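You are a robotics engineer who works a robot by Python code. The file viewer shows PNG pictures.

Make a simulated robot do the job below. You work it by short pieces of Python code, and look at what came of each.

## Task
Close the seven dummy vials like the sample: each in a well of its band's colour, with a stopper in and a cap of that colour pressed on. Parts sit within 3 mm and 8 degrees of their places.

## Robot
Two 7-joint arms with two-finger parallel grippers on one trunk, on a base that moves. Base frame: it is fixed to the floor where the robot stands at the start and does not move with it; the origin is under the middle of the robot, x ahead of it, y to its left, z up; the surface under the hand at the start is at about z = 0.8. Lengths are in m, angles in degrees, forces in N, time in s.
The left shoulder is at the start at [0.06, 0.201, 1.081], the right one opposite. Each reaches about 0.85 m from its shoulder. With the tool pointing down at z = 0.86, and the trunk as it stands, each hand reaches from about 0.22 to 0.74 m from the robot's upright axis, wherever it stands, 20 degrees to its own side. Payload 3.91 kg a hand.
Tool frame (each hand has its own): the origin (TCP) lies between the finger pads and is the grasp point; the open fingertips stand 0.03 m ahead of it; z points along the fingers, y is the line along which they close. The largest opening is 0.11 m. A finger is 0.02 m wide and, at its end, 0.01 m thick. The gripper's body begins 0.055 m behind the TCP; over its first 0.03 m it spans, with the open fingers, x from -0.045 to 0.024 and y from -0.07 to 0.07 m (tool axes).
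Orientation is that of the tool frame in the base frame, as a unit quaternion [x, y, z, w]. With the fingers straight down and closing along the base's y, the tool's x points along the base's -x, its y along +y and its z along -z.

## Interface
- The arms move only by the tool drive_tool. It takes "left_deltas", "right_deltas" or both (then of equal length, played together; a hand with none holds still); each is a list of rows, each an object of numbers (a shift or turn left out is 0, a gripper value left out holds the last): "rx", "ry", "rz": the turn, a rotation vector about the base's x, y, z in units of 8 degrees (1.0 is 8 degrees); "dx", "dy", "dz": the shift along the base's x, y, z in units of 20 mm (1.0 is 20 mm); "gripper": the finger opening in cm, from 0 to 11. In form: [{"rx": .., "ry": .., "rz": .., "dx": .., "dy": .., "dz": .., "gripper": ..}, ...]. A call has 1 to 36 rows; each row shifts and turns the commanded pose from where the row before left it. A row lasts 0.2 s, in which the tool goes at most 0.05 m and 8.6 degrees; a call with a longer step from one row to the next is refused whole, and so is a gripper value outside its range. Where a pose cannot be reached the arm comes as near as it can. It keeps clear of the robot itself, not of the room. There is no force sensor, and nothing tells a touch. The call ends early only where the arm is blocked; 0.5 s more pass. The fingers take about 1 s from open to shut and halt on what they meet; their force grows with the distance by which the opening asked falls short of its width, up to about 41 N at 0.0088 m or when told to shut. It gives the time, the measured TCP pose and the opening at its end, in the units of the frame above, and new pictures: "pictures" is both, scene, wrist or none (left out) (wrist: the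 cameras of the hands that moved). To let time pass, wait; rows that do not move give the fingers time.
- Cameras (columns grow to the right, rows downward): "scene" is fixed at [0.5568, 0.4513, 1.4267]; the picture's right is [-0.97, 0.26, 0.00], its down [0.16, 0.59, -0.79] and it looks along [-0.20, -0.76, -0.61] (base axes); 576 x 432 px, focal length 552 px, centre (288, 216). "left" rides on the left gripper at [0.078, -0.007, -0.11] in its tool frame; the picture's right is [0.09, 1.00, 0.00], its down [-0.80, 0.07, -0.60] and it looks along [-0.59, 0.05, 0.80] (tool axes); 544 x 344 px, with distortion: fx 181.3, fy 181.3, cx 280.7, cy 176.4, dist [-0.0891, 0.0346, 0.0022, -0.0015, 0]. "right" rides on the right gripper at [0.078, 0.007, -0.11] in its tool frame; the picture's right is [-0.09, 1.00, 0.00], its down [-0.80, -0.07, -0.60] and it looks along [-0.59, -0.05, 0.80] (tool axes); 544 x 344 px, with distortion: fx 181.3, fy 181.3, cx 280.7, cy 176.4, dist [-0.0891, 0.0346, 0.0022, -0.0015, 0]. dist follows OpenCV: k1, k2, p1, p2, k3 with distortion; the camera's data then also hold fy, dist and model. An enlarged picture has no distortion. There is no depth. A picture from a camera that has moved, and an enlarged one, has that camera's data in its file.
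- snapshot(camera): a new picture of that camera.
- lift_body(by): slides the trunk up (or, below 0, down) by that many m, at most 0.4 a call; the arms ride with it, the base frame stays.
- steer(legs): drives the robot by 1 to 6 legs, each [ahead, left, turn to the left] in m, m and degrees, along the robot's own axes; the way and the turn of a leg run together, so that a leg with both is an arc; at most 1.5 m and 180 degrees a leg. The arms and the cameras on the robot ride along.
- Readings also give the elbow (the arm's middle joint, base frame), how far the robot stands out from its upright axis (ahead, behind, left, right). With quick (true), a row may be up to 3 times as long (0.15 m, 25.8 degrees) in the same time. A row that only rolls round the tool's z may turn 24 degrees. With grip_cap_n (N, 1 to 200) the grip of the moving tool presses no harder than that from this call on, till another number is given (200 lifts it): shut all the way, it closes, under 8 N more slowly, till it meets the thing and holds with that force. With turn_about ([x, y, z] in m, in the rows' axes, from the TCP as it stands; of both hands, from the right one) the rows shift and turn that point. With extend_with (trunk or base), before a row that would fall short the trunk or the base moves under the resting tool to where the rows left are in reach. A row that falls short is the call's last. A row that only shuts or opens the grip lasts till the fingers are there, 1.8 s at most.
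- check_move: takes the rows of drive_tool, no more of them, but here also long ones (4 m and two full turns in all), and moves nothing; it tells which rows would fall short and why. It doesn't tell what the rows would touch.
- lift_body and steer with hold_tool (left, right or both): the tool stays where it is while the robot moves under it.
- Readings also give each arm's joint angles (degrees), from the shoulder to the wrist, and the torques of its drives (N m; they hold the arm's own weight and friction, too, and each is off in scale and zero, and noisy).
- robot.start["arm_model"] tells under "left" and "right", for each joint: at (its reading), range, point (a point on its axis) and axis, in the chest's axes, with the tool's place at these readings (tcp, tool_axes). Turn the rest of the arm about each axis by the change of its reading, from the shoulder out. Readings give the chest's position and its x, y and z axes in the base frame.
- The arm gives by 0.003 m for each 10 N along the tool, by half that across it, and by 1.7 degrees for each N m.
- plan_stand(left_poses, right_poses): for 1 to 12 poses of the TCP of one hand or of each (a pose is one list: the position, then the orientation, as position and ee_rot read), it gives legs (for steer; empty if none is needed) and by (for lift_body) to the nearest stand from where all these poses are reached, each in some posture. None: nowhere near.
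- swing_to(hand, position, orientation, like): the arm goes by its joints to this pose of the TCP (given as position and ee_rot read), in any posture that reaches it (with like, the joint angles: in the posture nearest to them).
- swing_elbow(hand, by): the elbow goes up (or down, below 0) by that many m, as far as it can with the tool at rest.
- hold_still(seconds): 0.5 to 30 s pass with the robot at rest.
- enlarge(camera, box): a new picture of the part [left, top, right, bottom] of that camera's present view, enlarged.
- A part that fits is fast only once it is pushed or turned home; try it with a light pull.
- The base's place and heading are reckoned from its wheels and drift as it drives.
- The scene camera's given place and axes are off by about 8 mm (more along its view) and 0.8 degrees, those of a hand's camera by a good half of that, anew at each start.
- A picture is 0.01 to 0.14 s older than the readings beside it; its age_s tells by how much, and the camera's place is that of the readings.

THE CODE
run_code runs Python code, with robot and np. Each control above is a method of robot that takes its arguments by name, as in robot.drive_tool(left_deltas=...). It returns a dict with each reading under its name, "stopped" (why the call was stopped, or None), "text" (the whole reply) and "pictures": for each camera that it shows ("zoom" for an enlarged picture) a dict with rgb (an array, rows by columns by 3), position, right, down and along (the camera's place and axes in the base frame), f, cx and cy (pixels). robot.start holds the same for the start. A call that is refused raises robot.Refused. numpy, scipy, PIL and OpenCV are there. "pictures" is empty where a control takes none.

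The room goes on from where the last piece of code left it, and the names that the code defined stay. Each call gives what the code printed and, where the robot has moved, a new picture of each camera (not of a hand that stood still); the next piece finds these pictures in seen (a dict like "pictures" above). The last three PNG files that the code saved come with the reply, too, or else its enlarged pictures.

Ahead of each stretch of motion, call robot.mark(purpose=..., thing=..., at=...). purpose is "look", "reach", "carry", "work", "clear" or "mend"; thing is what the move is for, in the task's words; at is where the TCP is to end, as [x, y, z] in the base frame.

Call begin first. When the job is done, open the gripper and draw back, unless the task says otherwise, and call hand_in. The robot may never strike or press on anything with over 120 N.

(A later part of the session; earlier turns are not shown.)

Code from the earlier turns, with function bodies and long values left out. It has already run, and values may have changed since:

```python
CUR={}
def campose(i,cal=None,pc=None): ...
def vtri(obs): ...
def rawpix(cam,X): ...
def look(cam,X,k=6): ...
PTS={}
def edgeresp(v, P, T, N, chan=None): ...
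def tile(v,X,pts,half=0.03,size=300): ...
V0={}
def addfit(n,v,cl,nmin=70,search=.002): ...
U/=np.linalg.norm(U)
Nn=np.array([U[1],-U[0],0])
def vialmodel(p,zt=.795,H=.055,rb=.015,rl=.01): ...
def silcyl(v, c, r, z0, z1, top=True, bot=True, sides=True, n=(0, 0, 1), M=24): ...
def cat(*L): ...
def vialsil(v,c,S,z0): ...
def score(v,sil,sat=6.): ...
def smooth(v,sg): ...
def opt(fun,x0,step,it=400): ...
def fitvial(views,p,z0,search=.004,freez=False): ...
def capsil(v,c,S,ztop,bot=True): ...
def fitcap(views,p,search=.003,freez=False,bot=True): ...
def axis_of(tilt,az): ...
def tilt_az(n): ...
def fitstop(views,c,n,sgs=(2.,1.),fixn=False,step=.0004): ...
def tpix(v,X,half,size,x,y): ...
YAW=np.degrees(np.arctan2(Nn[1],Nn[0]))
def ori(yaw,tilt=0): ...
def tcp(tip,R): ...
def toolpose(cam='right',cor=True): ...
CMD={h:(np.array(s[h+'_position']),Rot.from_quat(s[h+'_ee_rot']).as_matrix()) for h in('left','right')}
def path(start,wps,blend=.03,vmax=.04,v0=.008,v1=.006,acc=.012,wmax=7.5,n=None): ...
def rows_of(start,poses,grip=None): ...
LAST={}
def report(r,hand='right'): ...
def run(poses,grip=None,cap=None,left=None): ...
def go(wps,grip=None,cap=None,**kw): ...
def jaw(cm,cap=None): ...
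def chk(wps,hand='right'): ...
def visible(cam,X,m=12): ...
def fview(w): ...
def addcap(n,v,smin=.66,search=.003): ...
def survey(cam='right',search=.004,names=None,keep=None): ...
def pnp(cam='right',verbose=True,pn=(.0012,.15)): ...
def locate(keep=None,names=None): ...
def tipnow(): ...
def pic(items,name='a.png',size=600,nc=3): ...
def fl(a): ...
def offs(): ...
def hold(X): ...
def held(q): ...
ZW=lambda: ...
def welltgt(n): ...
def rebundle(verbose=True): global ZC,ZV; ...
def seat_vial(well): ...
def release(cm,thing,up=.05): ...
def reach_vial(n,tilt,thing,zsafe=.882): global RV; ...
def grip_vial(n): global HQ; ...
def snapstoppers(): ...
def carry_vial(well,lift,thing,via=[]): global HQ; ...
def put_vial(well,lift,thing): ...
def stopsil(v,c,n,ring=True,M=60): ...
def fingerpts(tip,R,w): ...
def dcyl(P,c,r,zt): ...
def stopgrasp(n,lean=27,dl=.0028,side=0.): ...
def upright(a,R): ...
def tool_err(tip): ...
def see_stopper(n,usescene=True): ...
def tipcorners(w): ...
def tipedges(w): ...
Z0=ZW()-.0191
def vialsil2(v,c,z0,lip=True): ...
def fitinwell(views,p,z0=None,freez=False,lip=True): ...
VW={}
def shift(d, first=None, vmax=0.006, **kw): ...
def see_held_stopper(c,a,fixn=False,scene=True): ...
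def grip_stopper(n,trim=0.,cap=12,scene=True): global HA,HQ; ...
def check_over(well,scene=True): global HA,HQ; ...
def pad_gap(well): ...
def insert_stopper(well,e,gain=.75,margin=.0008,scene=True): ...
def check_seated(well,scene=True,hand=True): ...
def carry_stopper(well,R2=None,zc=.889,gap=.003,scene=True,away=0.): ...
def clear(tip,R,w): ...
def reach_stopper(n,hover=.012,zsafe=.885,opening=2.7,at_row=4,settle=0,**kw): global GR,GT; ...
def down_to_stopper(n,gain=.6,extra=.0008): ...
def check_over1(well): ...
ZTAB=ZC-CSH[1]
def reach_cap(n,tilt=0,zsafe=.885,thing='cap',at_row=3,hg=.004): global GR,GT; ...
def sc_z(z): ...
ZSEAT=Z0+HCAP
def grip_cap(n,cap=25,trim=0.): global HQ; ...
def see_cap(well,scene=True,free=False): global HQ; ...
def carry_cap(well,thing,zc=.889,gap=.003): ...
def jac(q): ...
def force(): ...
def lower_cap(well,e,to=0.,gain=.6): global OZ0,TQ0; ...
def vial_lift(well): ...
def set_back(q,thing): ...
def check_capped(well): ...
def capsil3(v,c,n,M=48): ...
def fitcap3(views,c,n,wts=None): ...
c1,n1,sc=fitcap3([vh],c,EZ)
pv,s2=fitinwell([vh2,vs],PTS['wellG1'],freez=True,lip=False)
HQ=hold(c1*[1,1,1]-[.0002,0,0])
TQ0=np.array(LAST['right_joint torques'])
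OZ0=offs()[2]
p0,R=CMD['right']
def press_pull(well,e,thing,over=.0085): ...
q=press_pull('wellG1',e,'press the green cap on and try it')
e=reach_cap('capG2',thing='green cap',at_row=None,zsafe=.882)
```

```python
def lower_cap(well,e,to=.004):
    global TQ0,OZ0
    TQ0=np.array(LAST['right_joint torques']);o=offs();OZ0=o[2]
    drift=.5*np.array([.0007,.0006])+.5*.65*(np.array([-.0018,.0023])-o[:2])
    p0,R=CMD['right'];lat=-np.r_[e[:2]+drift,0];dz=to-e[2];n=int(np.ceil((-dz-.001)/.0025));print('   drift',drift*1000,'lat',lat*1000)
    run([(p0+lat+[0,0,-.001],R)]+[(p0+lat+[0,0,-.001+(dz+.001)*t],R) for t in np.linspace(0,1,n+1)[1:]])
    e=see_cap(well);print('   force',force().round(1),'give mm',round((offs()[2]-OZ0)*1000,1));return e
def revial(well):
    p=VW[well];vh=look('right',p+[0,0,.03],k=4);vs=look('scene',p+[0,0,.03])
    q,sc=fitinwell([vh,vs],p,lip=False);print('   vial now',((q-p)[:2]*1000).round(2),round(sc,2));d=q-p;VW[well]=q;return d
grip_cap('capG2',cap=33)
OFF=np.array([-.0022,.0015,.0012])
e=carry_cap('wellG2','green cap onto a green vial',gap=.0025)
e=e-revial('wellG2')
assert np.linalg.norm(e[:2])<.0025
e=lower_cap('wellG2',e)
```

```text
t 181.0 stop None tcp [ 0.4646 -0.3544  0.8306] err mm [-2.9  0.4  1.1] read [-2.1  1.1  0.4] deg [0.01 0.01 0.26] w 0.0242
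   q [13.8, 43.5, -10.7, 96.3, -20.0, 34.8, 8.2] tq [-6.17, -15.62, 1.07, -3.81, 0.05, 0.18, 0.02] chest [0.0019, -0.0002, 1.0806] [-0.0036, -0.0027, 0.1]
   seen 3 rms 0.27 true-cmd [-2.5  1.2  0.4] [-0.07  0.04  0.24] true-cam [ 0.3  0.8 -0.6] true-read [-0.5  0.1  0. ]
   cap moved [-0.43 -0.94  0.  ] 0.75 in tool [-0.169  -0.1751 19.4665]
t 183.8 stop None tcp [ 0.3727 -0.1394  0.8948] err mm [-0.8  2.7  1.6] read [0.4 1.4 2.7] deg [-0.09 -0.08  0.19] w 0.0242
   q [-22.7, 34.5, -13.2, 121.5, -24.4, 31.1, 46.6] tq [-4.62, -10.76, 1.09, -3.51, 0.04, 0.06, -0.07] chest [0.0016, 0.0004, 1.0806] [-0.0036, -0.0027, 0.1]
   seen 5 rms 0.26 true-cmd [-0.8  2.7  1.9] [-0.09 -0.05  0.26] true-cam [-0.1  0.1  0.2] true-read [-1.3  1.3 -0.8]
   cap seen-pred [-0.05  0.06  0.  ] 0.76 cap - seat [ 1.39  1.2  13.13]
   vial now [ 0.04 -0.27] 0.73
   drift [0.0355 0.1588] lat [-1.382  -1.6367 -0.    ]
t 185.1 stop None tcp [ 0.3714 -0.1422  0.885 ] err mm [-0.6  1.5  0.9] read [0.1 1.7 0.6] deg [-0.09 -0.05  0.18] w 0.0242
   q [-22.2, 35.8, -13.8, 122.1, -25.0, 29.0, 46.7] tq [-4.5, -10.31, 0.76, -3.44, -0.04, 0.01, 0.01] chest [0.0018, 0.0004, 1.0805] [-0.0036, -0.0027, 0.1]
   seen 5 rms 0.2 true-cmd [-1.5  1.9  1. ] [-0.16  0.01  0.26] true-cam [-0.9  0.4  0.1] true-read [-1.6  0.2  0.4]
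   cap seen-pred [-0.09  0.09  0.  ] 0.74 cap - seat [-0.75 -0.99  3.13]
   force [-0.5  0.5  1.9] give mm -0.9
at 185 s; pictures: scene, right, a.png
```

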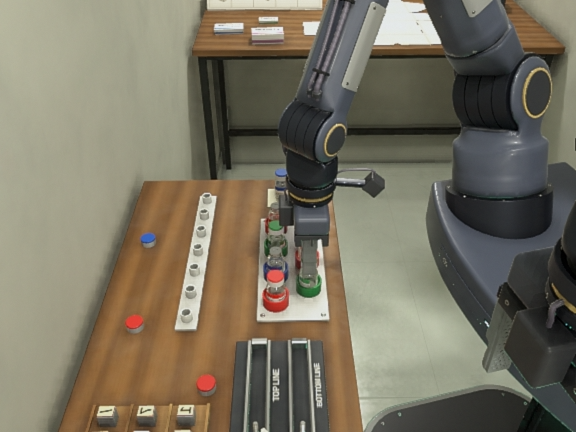

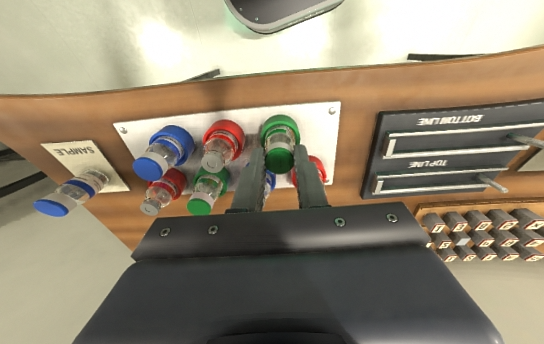

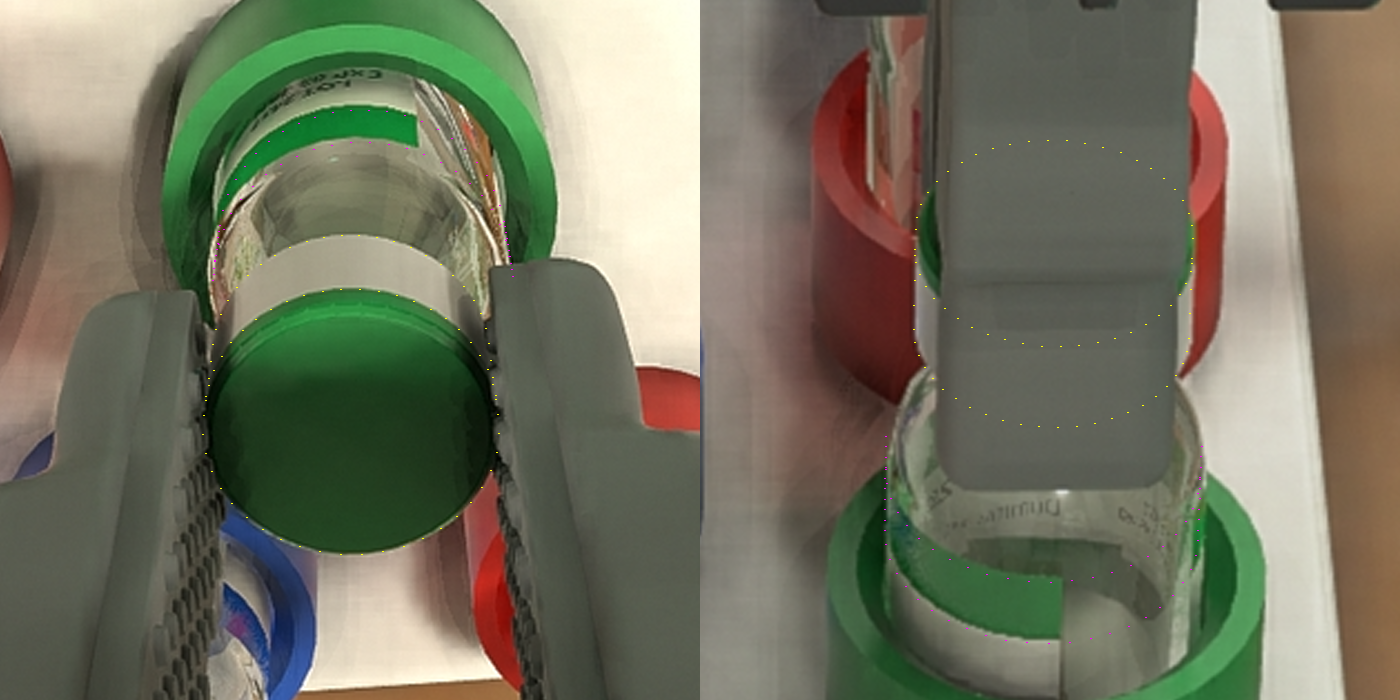

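```python
def press_pull(well,e,thing,over=.0085):
    p0,R=CMD['right'];lat=-np.r_[e[:2],0]*.5;ps_=p0+lat-[0,0,e[2]];tot=e[2]+over;n=int(np.ceil(tot/.0025))
    robot.mark(purpose='work',thing=thing,at=fl(ps_))
    run([(p0+lat-[0,0,tot*t],R) for t in list(np.linspace(0,1,n+1)[1:])+[1.]])
    locate();print('   force',force().round(1),'give mm',round((offs()[2]-OZ0)*1000,1),'cap - seat',((held(HQ)-np.r_[VW[well][:2],ZSEAT])*1000).round(2))
    sl=held(HQ)[2]-ZSEAT;assert sl<.0015,'cap is not down'
    zt=toolpose()[0][2]+.003-.0012-ps_[2]
    run([(ps_+[0,0,-over+(zt+over)*t],R) for t in(.4,.75,1.)]);locate()
    return vial_lift(well)
q=press_pull('wellG2',e,'press the green cap on and try it')
```

```text
t 186.4 stop None tcp [ 0.3704 -0.1397  0.88  ] err mm [-2.   3.5  7.6] read [-0.4  2.3 10.1] deg [-0.25 -0.1   0.15] w 0.0242
   q [-22.5, 36.8, -14.0, 121.9, -25.1, 28.1, 47.2] tq [-3.31, -4.6, 0.64, -1.25, 0.14, -0.45, -0.02] chest [0.0002, -0.0, 1.08] [-0.0036, -0.0027, 0.1]
   seen 5 rms 0.33 true-cmd [-1.4  3.   8.9] [-0.29 -0.18  0.19] true-cam [ 0.6 -0.4  1.3] true-read [-1.   0.8 -1.3]
   force [-1.3 -2.  21.7] give mm 7.0 cap - seat [-0.18  0.58 -0.61]
t 187.4 stop None tcp [ 0.3696 -0.1398  0.8854] err mm [-2.9  3.3  2.3] read [-1.1  0.5  1.9] deg [-0.13 -0.15  0.27] w 0.0242
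   q [-22.5, 35.8, -13.9, 122.2, -24.9, 28.8, 46.8] tq [-4.09, -10.81, 1.25, -3.51, 0.13, 0.25, -0.07] chest [0.0008, 0.0006, 1.081] [-0.0036, -0.0027, 0.1]
   seen 5 rms 0.34 true-cmd [-2.2  2.2  2. ] [-0.12 -0.07  0.25] true-cam [ 0.7 -1.2 -0.3] true-read [-1.2  1.7  0.1]
   vial - rest [-1.35 -0.64  2.72] 0.72
at 187 s; pictures: scene, a.png
```

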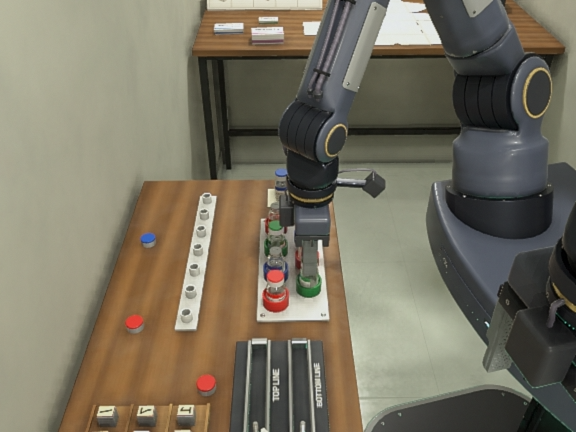

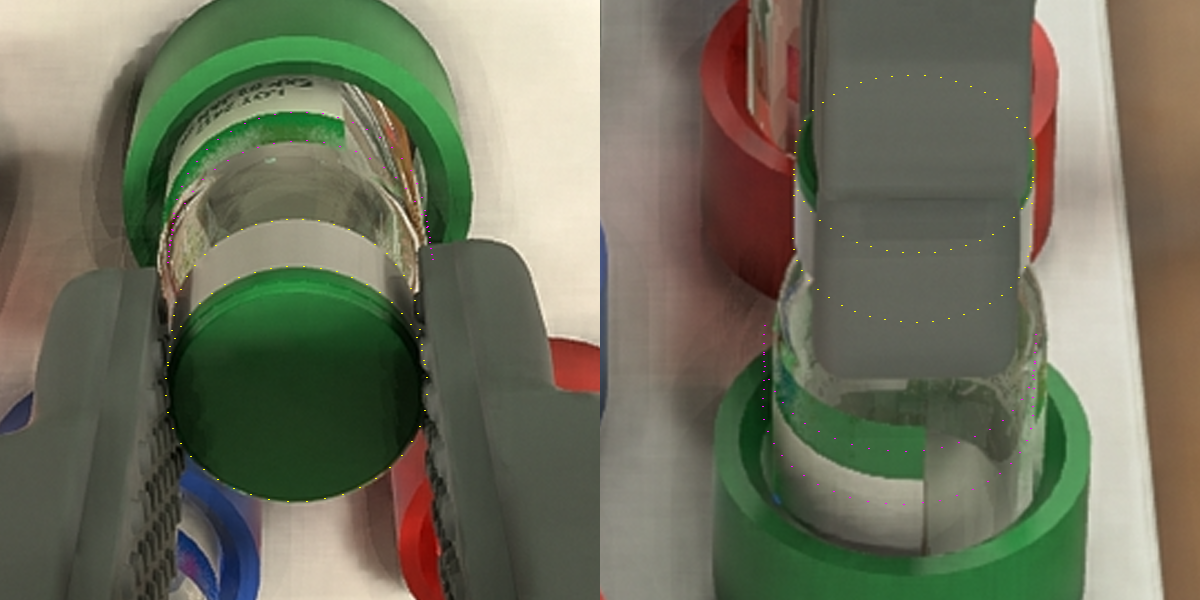

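```python
set_back(q,'green cap');check_capped('wellG2')
v=look('scene',PTS['capR3']+U*.015);c=PTS['capR3']
R=ori(YAW,0);tip=np.r_[c[:2],ZTAB+.004]
def rect(u0,u1,n0,n1,z):
    P=[(u,n_) for u in(u0,u1) for n_ in np.linspace(n0,n1,20)]+[(u,n_) for n_ in(n0,n1) for u in np.linspace(u0,u1,10)]
    return np.array([np.r_[c[:2],z]+U*u+Nn*n_ for u,n_ in P])
v2=V0['capR3','left']
pic([(vv,c+U*.02,[rect(.0175,.028,-.01,.01,ZTAB+.004),rect(.0175,.0365,-.0115,.0115,ZTAB+.019),rect(.04,.0401,-.03,.03,ZTAB)],.05) for vv in(v,v2)],size=800)
```

```text
t 188.6 stop None tcp [ 0.3689 -0.1417  0.882 ] err mm [-3.5  1.5  1.9] read [-2.   2.3  3.1] deg [-0.17 -0.14  0.23] w 0.0349
   q [-22.4, 36.3, -14.0, 122.3, -25.0, 28.2, 47.0] tq [-4.45, -10.04, 1.17, -3.57, 0.08, 0.15, -0.05] chest [0.0008, 0.0006, 1.0811] [-0.0036, -0.0027, 0.1]
   seen 5 rms 0.28 true-cmd [-2.9  1.9  2.1] [-0.14 -0.09  0.25] true-cam [0.6 0.4 0.1] true-read [-0.9 -0.4 -1. ]
   vial - well [-0.79 -0.72 -0.25] 0.72 cap - vial [0.17 0.15] 0.81
at 189 s; pictures: scene, right, a.png
```

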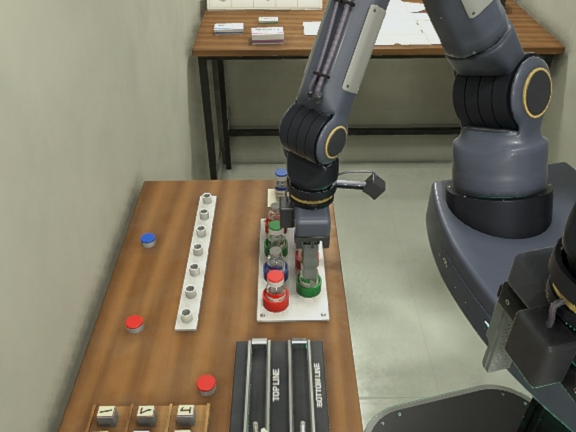

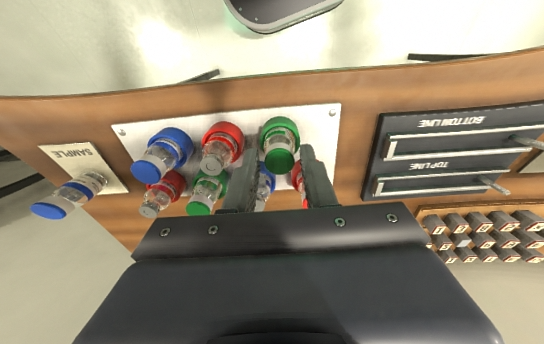

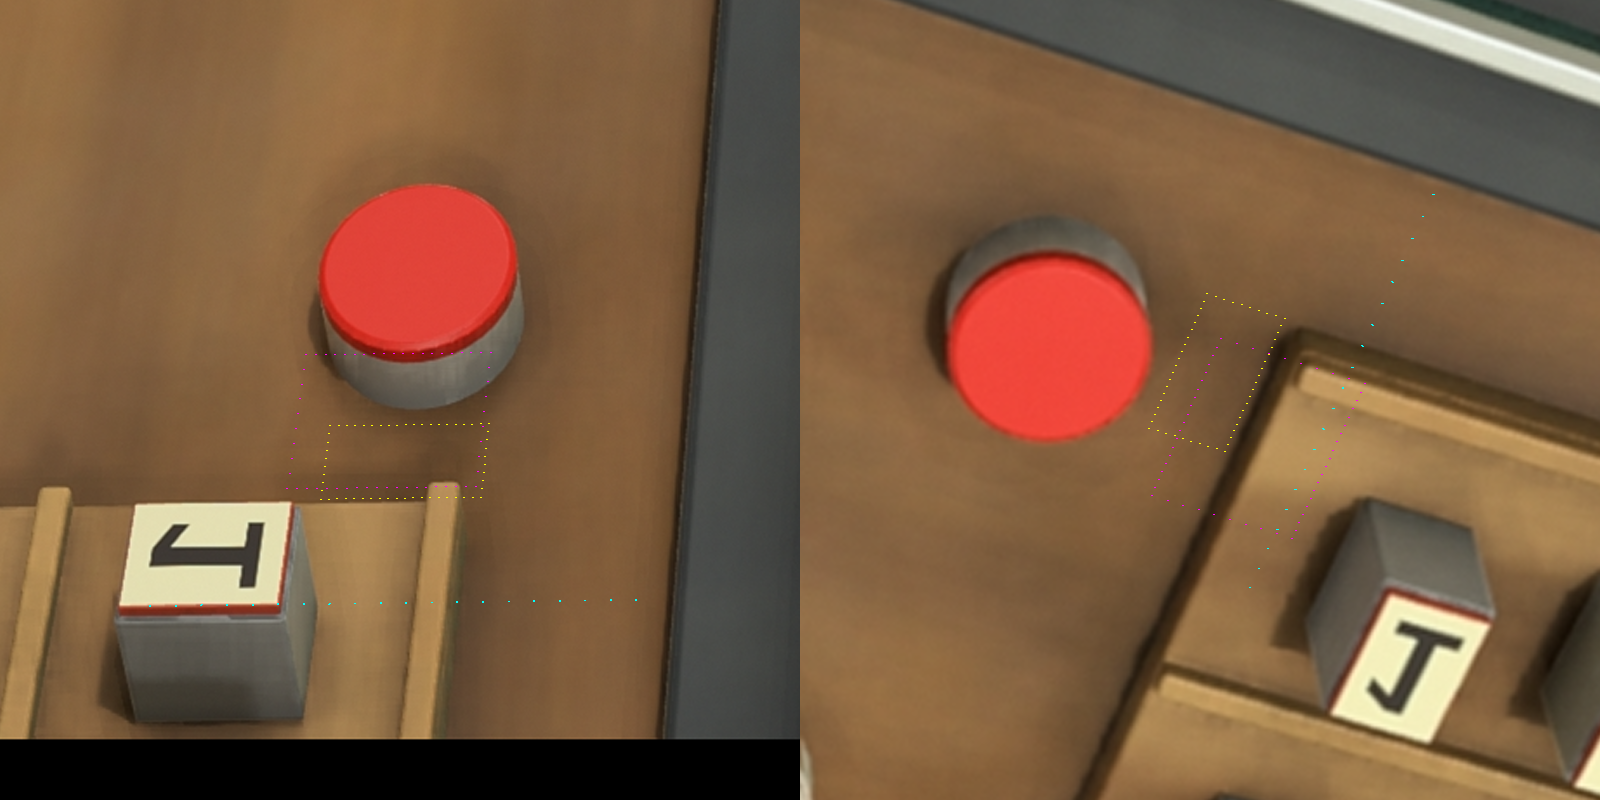

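```python
X=c+U*.02
for nm,a_,b_ in(('rail end',(444,483),(1302-800,377)),('rail2 end',(56,488),(1163-800,682)),('block top near',(291,503),(1389-800,590)),('block top far',(136,504),(1331-800,712))):
    P_,e_=vtri([tpix(v,X,.05,800,*a_),tpix(v2,X,.05,800,*b_)]);d=P_-np.r_[c[:2],ZTAB];print(nm,'U,N,h',np.round([d@U*1000,d@Nn*1000,d[2]*1000],1),e_)
```

```text
rail end U,N,h [31.2 -6.5 11.7] [0.03, 0.03]
rail2 end U,N,h [31.2 41.2 11.7] [0.12, 0.12]
block top near U,N,h [46.9  8.2 31.5] [0.12, 0.12]
block top far U,N,h [47.  26.7 32. ] [0.01, 0.01]
at 189 s; pictures: none, as the robot has not moved
```

```python
OFF=np.array([-.002,.0020,.0015])+U*.001
e=reach_cap('capR3',thing='red cap',at_row=None,zsafe=.882,hg=.0045)
```

```text
t 191.5 stop None tcp [ 0.553  -0.0008  0.8334] err mm [-2.2  3.4  2.7] read [-1.3  1.7  4.6] deg [-0.22 -0.1   0.2 ] w 0.0349
   q [-22.8, 68.2, -6.1, 70.2, -17.5, 50.0, 45.9] tq [-6.8, -17.92, 1.38, -5.35, 0.04, 0.15, -0.04] chest [0.0013, 0.001, 1.081] [-0.0036, -0.0027, 0.1]
   seen 1 rms 0.02 true-cmd [-2.2  3.   2.8] [-0.23 -0.1   0.19] true-cam [-0.  -0.4  0.1] true-read [-0.9  1.3 -1.8]
   tip-target (tool xyz) [ 0.4 -0.2 -1.3] base [-0.4 -0.1  1.3]
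   cap seen-known [-0.02 -0.03  0.  ] 0.77
at 191 s; pictures: scene, right, a.png
```

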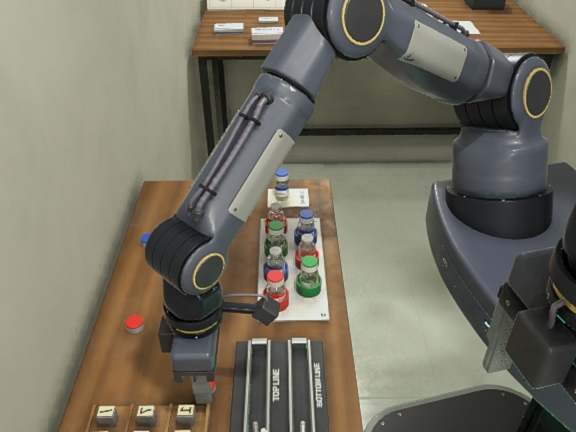

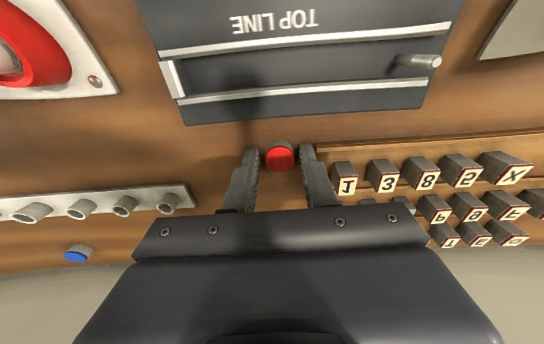

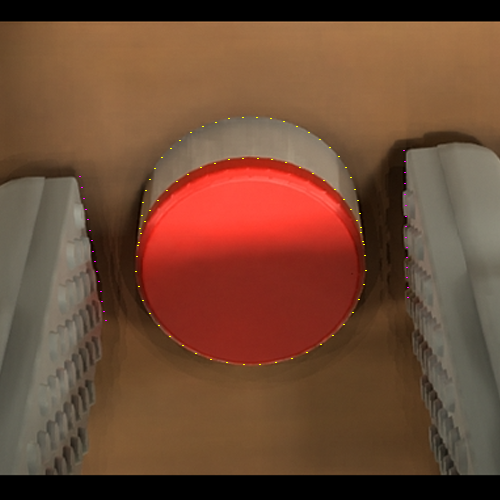

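```python
def visible(cam,X,m=12):
    (u,w),d=rawpix(cam,X);o,R=campose(CUR[cam]);q=(X-o)@R
    return d>.05 and np.hypot(q[0],q[1])/d<1.75 and m<u<544-m and m<w<(214 if u<200 else 200)
def refit_held_cap():
    global HQ
    c=held(HQ);vh=look('right',c-[0,0,.005]);vs=look('scene',c-[0,0,.005])
    p,sc=fitcap([vh,vs],c,search=0,freez=True);print('   two-view cap - pred',((p-c)*1000).round(2),round(sc,2));return p-c
def lower_cap(well,e,to=.004):
    global TQ0,OZ0
    TQ0=np.array(LAST['right_joint torques']);o=offs();OZ0=o[2]
    p0,R=CMD['right'];lat=-np.r_[(e[:2]+[.0002,.0003])*.62,0];dz=to-e[2];n=int(np.ceil((-dz-.001)/.0025));print('   lat',lat*1000)
    run([(p0+lat+[0,0,-.001],R)]+[(p0+lat+[0,0,-.001+(dz+.001)*t],R) for t in np.linspace(0,1,n+1)[1:]])
    e=see_cap(well);print('   force',force().round(1),'give mm',round((offs()[2]-OZ0)*1000,1));return e
grip_cap('capR3',cap=33)
OFF=np.array([-.002,.0021,.0015])
e=carry_cap('wellR2','red cap onto a red vial',gap=.0025)
e=e-revial('wellR2');dd=refit_held_cap()
```

```text
t 192.2 stop None tcp [ 0.5518 -0.001   0.8332] err mm [-3.4  3.1  2.4] read [-1.6  2.4  3.9] deg [-0.25 -0.04  0.15] w 0.024
   q [-22.9, 68.2, -6.1, 70.2, -17.4, 50.1, 45.9] tq [-7.12, -19.01, 1.23, -5.01, 0.04, 0.13, -0.01] chest [0.0032, 0.0007, 1.0807] [-0.0036, -0.0027, 0.1]
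   seen 2 rms 0.17 true-cmd [-2.7  2.8  2.9] [-0.28 -0.06  0.23] true-cam [ 0.7 -0.3  0.4] true-read [-1.1  0.5 -1. ]
   cap moved [-0.27 -0.62  0.  ] 0.75 in tool [-0.716  -0.1957 23.0469]
t 195.4 stop None tcp [ 0.3562 -0.2007  0.8969] err mm [-1.9  1.1  0.4] read [-2.5  1.5  1.2] deg [-0.19  0.12  0.27] w 0.0239
   q [-15.5, 28.3, -15.9, 126.1, -26.6, 29.7, 38.4] tq [-4.26, -8.73, 1.25, -3.58, 0.11, 0.08, -0.01] chest [0.0022, 0.0012, 1.0796] [-0.0036, -0.0027, 0.1]
   seen 6 rms 0.25 true-cmd [-3.3  2.3  1.3] [-0.27  0.15  0.26] true-cam [-1.4  1.2  0.9] true-read [-0.8  0.8  0.1]
   cap seen-pred [-0.02  0.01  0.  ] 0.78 cap - seat [-1.37  0.09 12.24]
   vial now [-0.03 -0.03] 0.77
   two-view cap - pred [-0.07  0.03  0.07] 0.61
at 195 s; pictures: scene, right, a.png
```

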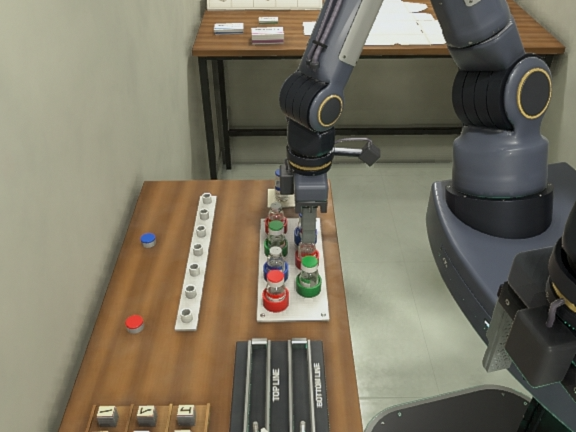

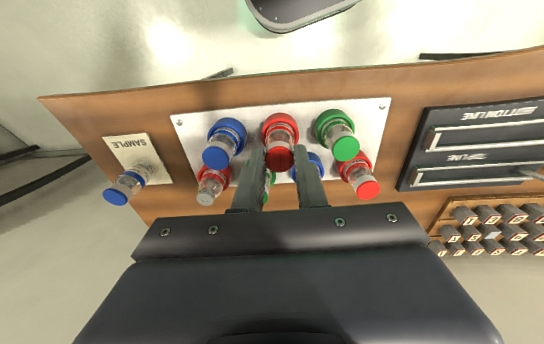

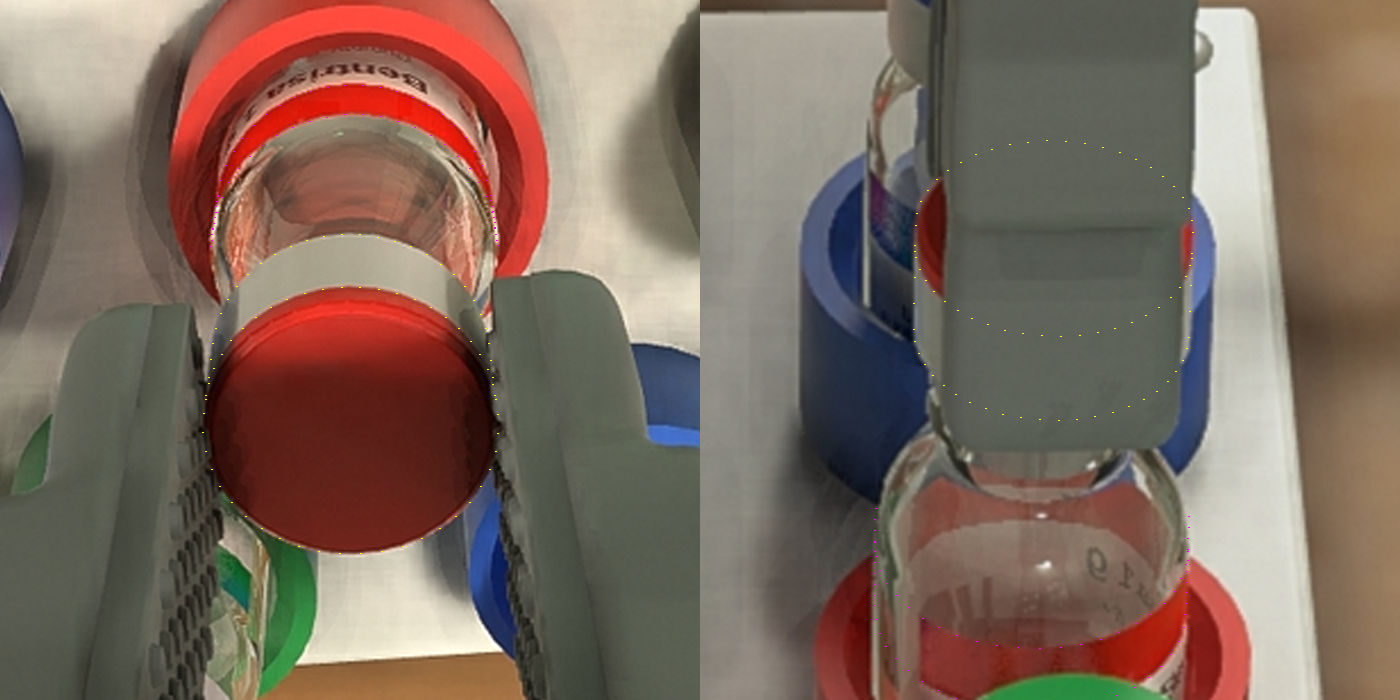

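```python
e=lower_cap('wellR2',e)
assert e[2]<.0055 and abs(force()[2])<4.5
q=press_pull('wellR2',e,'press the red cap on and try it')
```

```text
lat [ 0.7037 -0.2623 -0.    ]
t 196.5 stop None tcp [ 0.3549 -0.2025  0.8904] err mm [-3.9 -0.5  2.1] read [-1.1  0.4  2.9] deg [-0.26  0.12  0.22] w 0.0239
   q [-15.0, 29.7, -16.1, 126.0, -26.9, 28.3, 38.4] tq [-4.04, -9.41, 0.89, -3.0, 0.01, 0.02, -0.05] chest [0.0023, 0.0012, 1.0796] [-0.0036, -0.0027, 0.1]
   seen 5 rms 0.26 true-cmd [-2.7  1.9  2.4] [-0.24  0.09  0.26] true-cam [1.2 2.4 0.3] true-read [-1.5  1.5 -0.5]
   cap seen-pred [0.01 0.02 0.  ] 0.77 cap - seat [ 0.04 -0.53  5.15]
   force [0.1 0.8 0.3] give mm 1.2
t 198.2 stop None tcp [ 0.3571 -0.1994  0.884 ] err mm [-1.8  2.3  9.4] read [-1.3  1.6 10.5] deg [-0.27 -0.22  0.15] w 0.024
   q [-14.8, 31.1, -16.5, 125.8, -27.2, 26.8, 38.7] tq [-2.03, -3.32, 0.5, -1.48, 0.14, -0.21, -0.07] chest [-0.0003, 0.001, 1.0813] [-0.0036, -0.0027, 0.1]
   seen 5 rms 0.24 true-cmd [-2.   2.2  9.6] [-0.27 -0.2   0.25] true-cam [-0.3 -0.2  0.2] true-read [-0.7  0.6 -0.9]
   force [-1.2 -0.6 21.1] give mm 8.4 cap - seat [ 0.76  0.01 -1.29]
t 199.2 stop None tcp [ 0.3556 -0.2008  0.8875] err mm [-3.2  0.9  1.4] read [-1.4  3.   2.6] deg [-0.11  0.06  0.26] w 0.0238
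   q [-13.4, 29.8, -14.5, 125.9, -28.4, 28.2, 39.7] tq [-4.42, -9.84, 0.49, -3.0, -0.13, 0.2, -0.02] chest [0.0008, 0.0011, 1.0804] [-0.0036, -0.0027, 0.1]
   seen 6 rms 0.26 true-cmd [-2.3  1.7  2. ] [-0.1   0.02  0.25] true-cam [1.  0.9 0.6] true-read [-0.9 -1.3 -0.6]
   vial - rest [-0.03 -0.5   3.13] 0.81
at 199 s; pictures: scene, right, a.png
```

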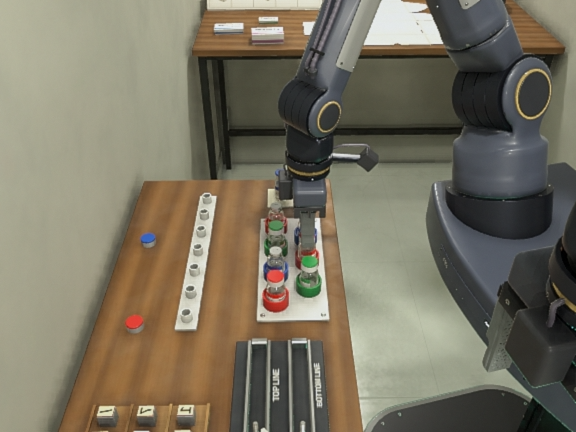

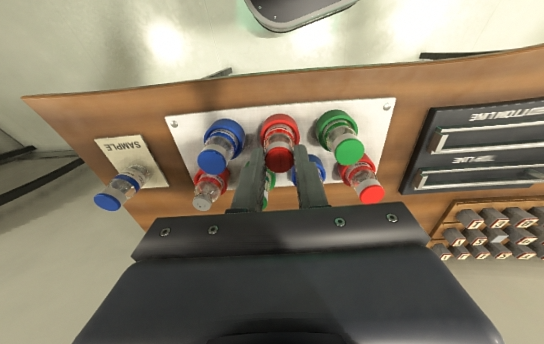

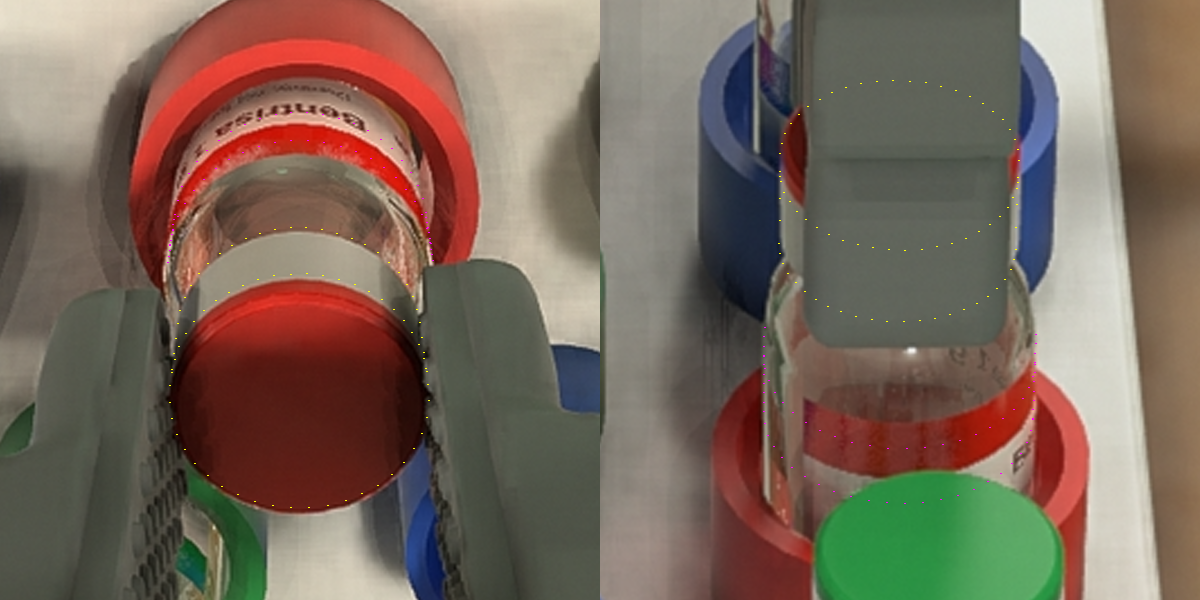

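```python
set_back(q,'red cap');check_capped('wellR2')
OFF=np.array([-.0019,.002,.0012])
e=reach_cap('capR2',tilt=7,thing='red cap',at_row=None,zsafe=.882,hg=.005)
```

```text
t 200.3 stop None tcp [ 0.3568 -0.2003  0.8845] err mm [-2.1  1.4  2. ] read [-1.7  0.9  1.8] deg [-0.29  0.22  0.25] w 0.0349
   q [-13.4, 30.6, -14.7, 125.8, -28.6, 27.7, 39.9] tq [-4.75, -9.33, 0.81, -3.35, -0.02, 0.14, 0.02] chest [0.0009, 0.001, 1.0805] [-0.0036, -0.0027, 0.1]
   seen 5 rms 0.2 true-cmd [-2.3  1.6  1.9] [-0.3   0.16  0.21] true-cam [-0.2  0.2 -0.1] true-read [-0.6  0.7  0.1]
   vial - well [ 0.04 -0.72  0.04] 0.77 cap - vial [ 0.16 -0.13] 0.82
t 203.5 stop None tcp [ 0.6379 -0.1347  0.832 ] err mm [-2.7  1.2  0.7] read [-1.7  0.4  1.4] deg [-0.18  0.08  0.06] w 0.0349
   q [-9.5, 67.6, -8.3, 61.3, -19.9, 48.4, 31.9] tq [-7.27, -19.08, 0.92, -5.43, -0.05, -0.12, -0.02] chest [0.0021, 0.0005, 1.081] [-0.0036, -0.0027, 0.1]
   seen 5 rms 0.2 true-cmd [-2.5  1.   1.1] [-0.16  0.09  0.09] true-cam [ 0.2 -0.2  0.4] true-read [-0.8  0.6 -0.3]
   tip-target (tool xyz) [ 0.4 -1.2  0.1] base [-0.7 -1.1 -0.1]
   cap seen-known [ 0.02 -0.01  0.  ] 0.79
at 203 s; pictures: scene, right, a.png
```

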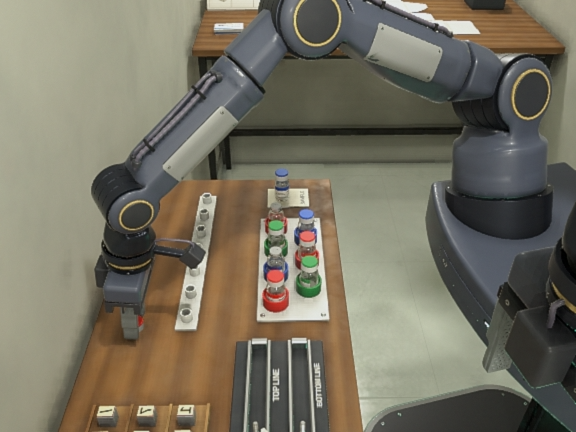

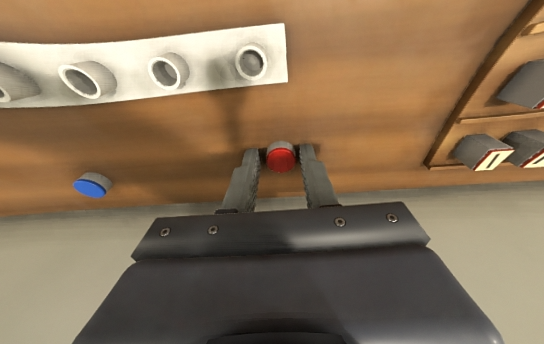

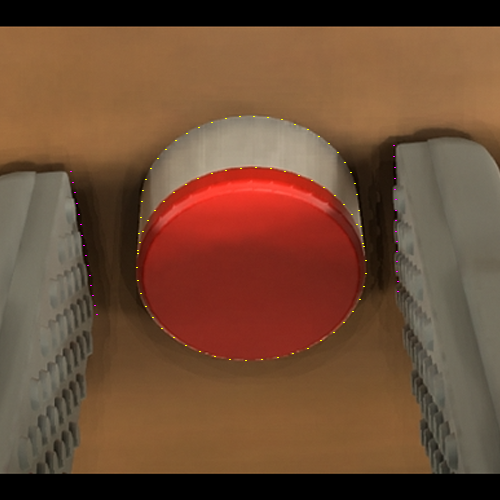

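```python
grip_cap('capR2',cap=33)
OFF=np.array([-.0024,.0021,.0015])
e=carry_cap('wellR1','red cap onto a red vial',gap=.0025)
e=e-revial('wellR1');dd=refit_held_cap()
assert np.linalg.norm(e[:2])<.0025 and np.linalg.norm(dd[:2])<.0005
e=lower_cap('wellR1',e)
```

```text
t 204.7 stop None tcp [ 0.6387 -0.1342  0.8324] err mm [-1.9  1.7  1.1] read [-1.5  0.4  1.5] deg [-0.28  0.23  0.18] w 0.0241
   q [-9.5, 67.8, -8.3, 61.0, -19.9, 48.8, 31.9] tq [-6.66, -18.48, 1.13, -5.51, 0.0, 0.09, -0.06] chest [0.002, 0.0005, 1.081] [-0.0036, -0.0027, 0.1]
   seen 4 rms 0.19 true-cmd [-2.5  0.9  1.1] [-0.26  0.22  0.09] true-cam [-0.6 -0.7  0. ] true-read [-1.   0.6 -0.4]
   cap moved [ 0.05 -1.5   0.  ] 0.75 in tool [-1.7551 -0.1683 22.2462]
t 207.9 stop None tcp [ 0.3801 -0.2976  0.898 ] err mm [-3.8  1.8  2.7] read [-2.2 -0.1  2.8] deg [-0.3   0.15  0.04] w 0.0236
   q [0.1, 24.2, -17.1, 123.0, -30.9, 24.4, 24.6] tq [-4.39, -10.29, 1.14, -3.55, 0.02, -0.02, -0.01] chest [0.0004, 0.0011, 1.0808] [-0.0036, -0.0027, 0.1]
   seen 9 rms 0.3 true-cmd [-3.1  1.6  1.7] [-0.27  0.24  0.09] true-cam [ 0.6 -0.3 -1. ] true-read [-1.   1.7 -1.1]
   cap seen-pred [-0.13  0.02  0.  ] 0.76 cap - seat [-0.81 -0.64 12.68]
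   vial now [-0.11  0.24] 0.71
   two-view cap - pred [ 0.08 -0.05 -0.35] 0.59
   lat [ 0.3109  0.3586 -0.    ]
t 209.2 stop None tcp [ 0.3815 -0.2978  0.8896] err mm [-2.7  1.2  2.9] read [-1.9 -0.1  2.6] deg [-0.26  0.21  0.09] w 0.0236
   q [0.4, 25.8, -17.5, 122.9, -31.2, 22.8, 25.0] tq [-3.93, -9.78, 1.04, -3.59, 0.0, -0.1, -0.06] chest [0.0004, 0.001, 1.0808] [-0.0036, -0.0027, 0.1]
   seen 8 rms 0.29 true-cmd [-2.6  1.1  2.2] [-0.24  0.23  0.08] true-cam [ 0.  -0.1 -0.8] true-read [-0.8  1.2 -0.5]
   cap seen-pred [-0.18 -0.05  0.  ] 0.73 cap - seat [ 0.09 -0.95  4.45]
   force [-0.7  0.3  2.3] give mm 0.5
at 209 s; pictures: scene, right, a.png
```

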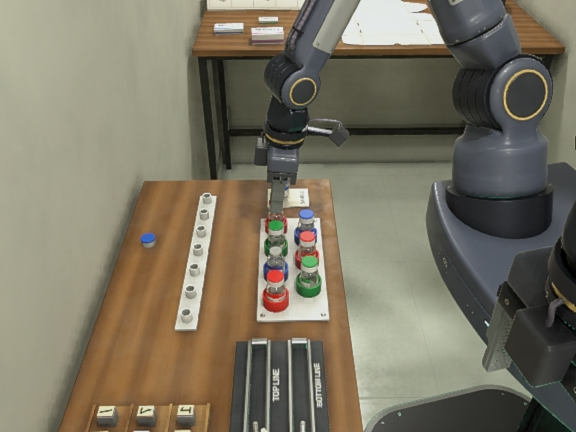

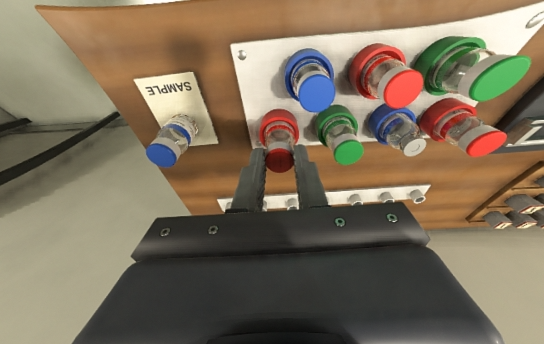

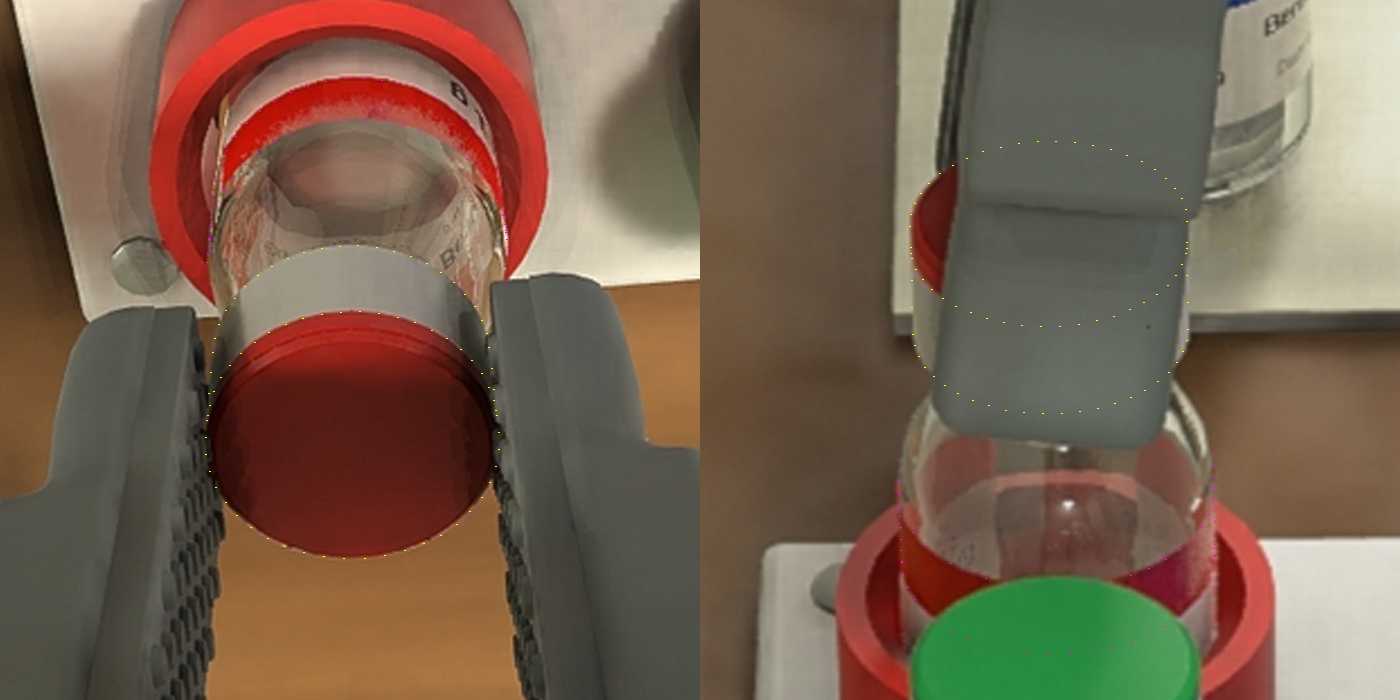

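```python
q=press_pull('wellR1',e,'press the red cap on and try it')
```

```text
t 210.8 stop None tcp [ 0.3809 -0.2976  0.8838] err mm [-3.2  1.  10.1] read [-1.6 -0.  10.5] deg [-0.32 -0.26  0.1 ] w 0.0241
   q [0.2, 26.9, -18.1, 123.0, -31.8, 21.1, 25.6] tq [-2.28, -3.15, -0.12, 0.14, 0.1, 0.27, 0.01] chest [0.0005, 0.0005, 1.0799] [-0.0036, -0.0027, 0.1]
   seen 7 rms 0.31 true-cmd [-2.   1.5 10.2] [-0.33 -0.21  0.12] true-cam [1.2 0.6 0.1] true-read [-0.3  1.6 -0.3]
   force [-1.1 -0.1 24.5] give mm 8.5 cap - seat [ 0.89 -0.1  -0.4 ]
t 211.8 stop None tcp [ 0.3837 -0.2973  0.8874] err mm [-0.5  1.3  1.6] read [-0.2  1.7  2.8] deg [-0.28  0.11  0.06] w 0.0239
   q [0.1, 26.3, -17.7, 122.8, -31.2, 22.5, 25.2] tq [-4.55, -10.4, 0.92, -3.2, -0.04, -0.15, 0.01] chest [0.0012, -0.0006, 1.0807] [-0.0036, -0.0027, 0.1]
   seen 8 rms 0.3 true-cmd [-1.7  1.7  1.3] [-0.28  0.22  0.09] true-cam [-1.2  0.5 -0.4] true-read [-1.4  0.1 -1.5]
   vial - rest [0.6  0.2  2.58] 0.71
at 212 s; pictures: scene, a.png
```

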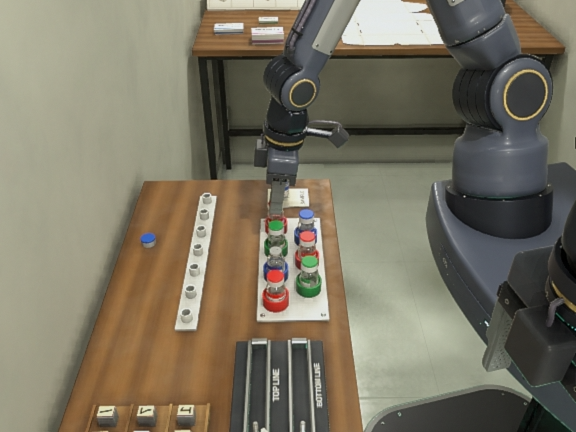

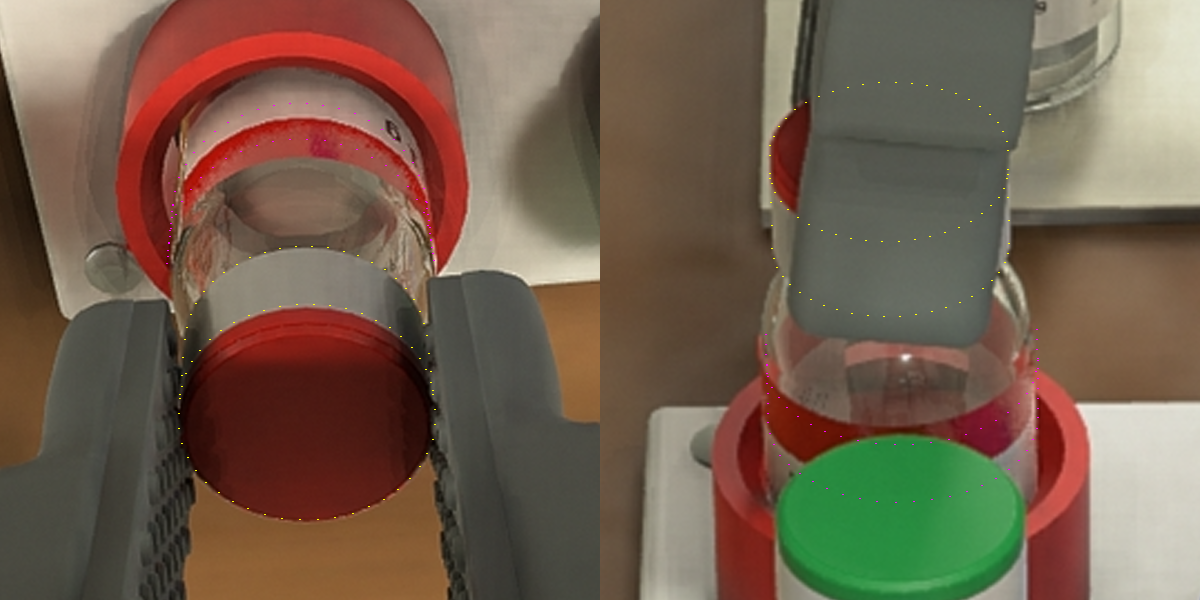

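```python
set_back(q,'red cap');check_capped('wellR1')
OFF=np.array([-.002,.0016,.0012])
e=reach_cap('capB1',tilt=12,thing='blue cap',at_row=None,zsafe=.882,hg=.0055)
```

```text
t 213.2 stop None tcp [ 0.3819 -0.2978  0.885 ] err mm [-2.2  0.8  2.2] read [-1.8  0.8  2.5] deg [-0.26  0.35  0.03] w 0.0349
   q [0.3, 26.6, -17.8, 122.9, -31.3, 22.0, 25.2] tq [-4.18, -10.14, 0.95, -3.33, 0.01, -0.06, -0.03] chest [0.0012, -0.0006, 1.0808] [-0.0036, -0.0027, 0.1]
   seen 7 rms 0.2 true-cmd [-2.6  0.9  1.8] [-0.26  0.38  0.09] true-cam [-0.4  0.1 -0.5] true-read [-0.8  0.1 -0.8]
   vial - well [-0.81  0.61  0.16] 0.71 cap - vial [ 0.42 -0.23] 0.82
t 216.1 stop None tcp [ 0.605  -0.3255  0.8333] err mm [-2.8  2.2  2. ] read [-0.6  0.9  3.4] deg [-0.13  0.23  0.16] w 0.0349
   q [8.6, 55.4, -9.0, 74.0, -20.7, 35.7, 14.1] tq [-7.25, -18.55, 0.96, -4.96, -0.04, -0.26, 0.01] chest [0.0027, -0.0008, 1.0818] [-0.0036, -0.0027, 0.1]
   seen 6 rms 0.24 true-cmd [-1.8  1.7  1.7] [-0.1   0.17  0.13] true-cam [ 1.1 -0.5 -0.3] true-read [-1.2  0.8 -1.8]
   tip-target (tool xyz) [-0.2  0.1 -0.4] base [0.2 0.1 0.5]
   cap seen-known [0.06 0.05 0.  ] 0.81
at 216 s; pictures: scene, right, a.png
```

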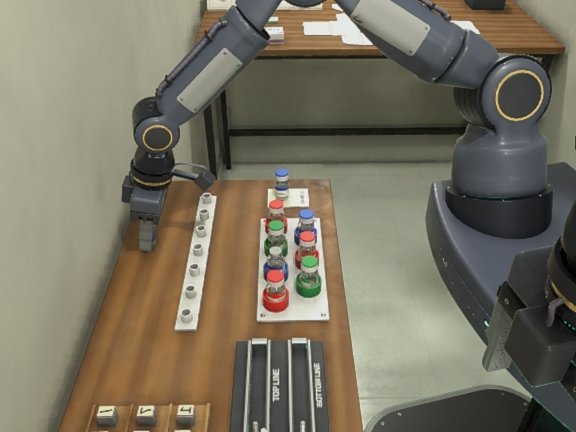

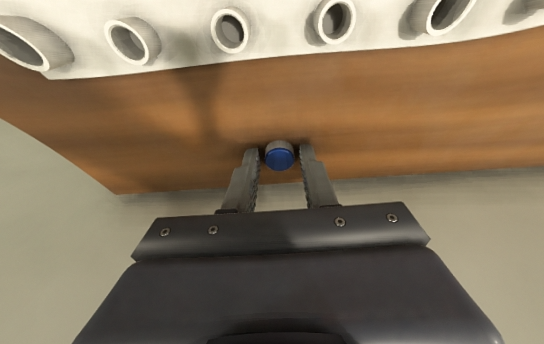

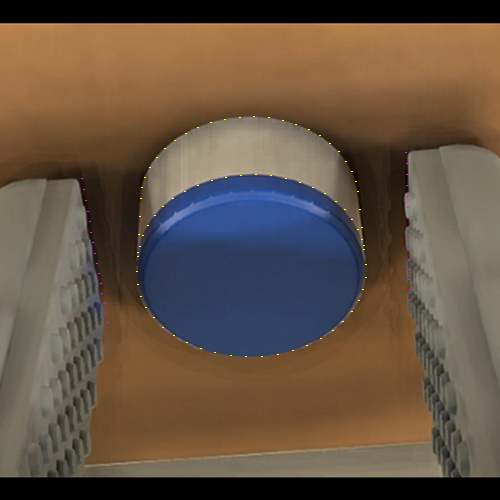

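```python
grip_cap('capB1',cap=33)
OFF=np.array([-.0023,.0016,.0015])
e=carry_cap('wellB2','blue cap onto a blue vial',gap=.0025)
e=e-revial('wellB2');dd=refit_held_cap()
assert np.linalg.norm(e[:2])<.0025 and np.linalg.norm(dd[:2])<.0005
e=lower_cap('wellB2',e)
```

```text
t 217.2 stop None tcp [ 0.6053 -0.3257  0.8335] err mm [-2.5  2.   2.1] read [-0.4  0.7  3.5] deg [-0.17  0.36  0.15] w 0.0241
   q [8.6, 55.5, -8.9, 73.7, -20.6, 36.0, 14.1] tq [-7.05, -16.78, 1.01, -5.18, 0.02, -0.14, 0.0] chest [0.0024, -0.0007, 1.0819] [-0.0036, -0.0027, 0.1]
   seen 5 rms 0.22 true-cmd [-1.5  1.6  1.8] [-0.13  0.32  0.13] true-cam [ 1.  -0.3 -0.3] true-read [-1.2  1.  -1.7]
   cap moved [ 0.27 -0.13  0.  ] 0.81 in tool [-1.3538 -0.151  23.4528]
t 220.2 stop None tcp [ 0.4079 -0.1809  0.897 ] err mm [-2.3  1.4  0.9] read [-1.7  1.2  1.5] deg [-0.11  0.24  0.1 ] w 0.0241
   q [-27.1, 33.7, -24.7, 123.4, -33.4, 19.2, 49.8] tq [-4.13, -10.16, 0.8, -3.84, -0.02, 0.0, -0.06] chest [0.0001, 0.0001, 1.0813] [-0.0036, -0.0027, 0.1]
   seen 11 rms 0.27 true-cmd [-2.5  1.6  0.8] [-0.14  0.28  0.14] true-cam [-0.2  0.2 -0.1] true-read [-0.8  0.4 -0.7]
   cap seen-pred [0.03 0.02 0.  ] 0.77 cap - seat [-0.31 -0.03 11.71]
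   vial now [ 0.15 -0.04] 0.68
   two-view cap - pred [ 0.09 -0.03  0.01] 0.56
   lat [ 0.1602 -0.192  -0.    ]
t 221.3 stop None tcp [ 0.4084 -0.1815  0.8899] err mm [-1.9  1.   1.5] read [-1.3  1.5  1.8] deg [-0.02  0.24  0.12] w 0.0241
   q [-26.9, 35.2, -25.2, 123.4, -33.7, 17.6, 50.1] tq [-4.68, -9.78, 0.29, -3.42, -0.09, -0.14, 0.01] chest [0.0001, 0.0001, 1.0813] [-0.0036, -0.0027, 0.1]
   seen 10 rms 0.4 true-cmd [-2.3  1.5  0.9] [-0.12  0.25  0.15] true-cam [-0.4  0.5 -0.6] true-read [-1.  -0.  -0.9]
   cap seen-pred [ 0.06 -0.02  0.  ] 0.76 cap - seat [-0.07 -0.33  4.13]
   force [-0.6  0.5  1.6] give mm 0.1
at 221 s; pictures: scene, right, a.png
```

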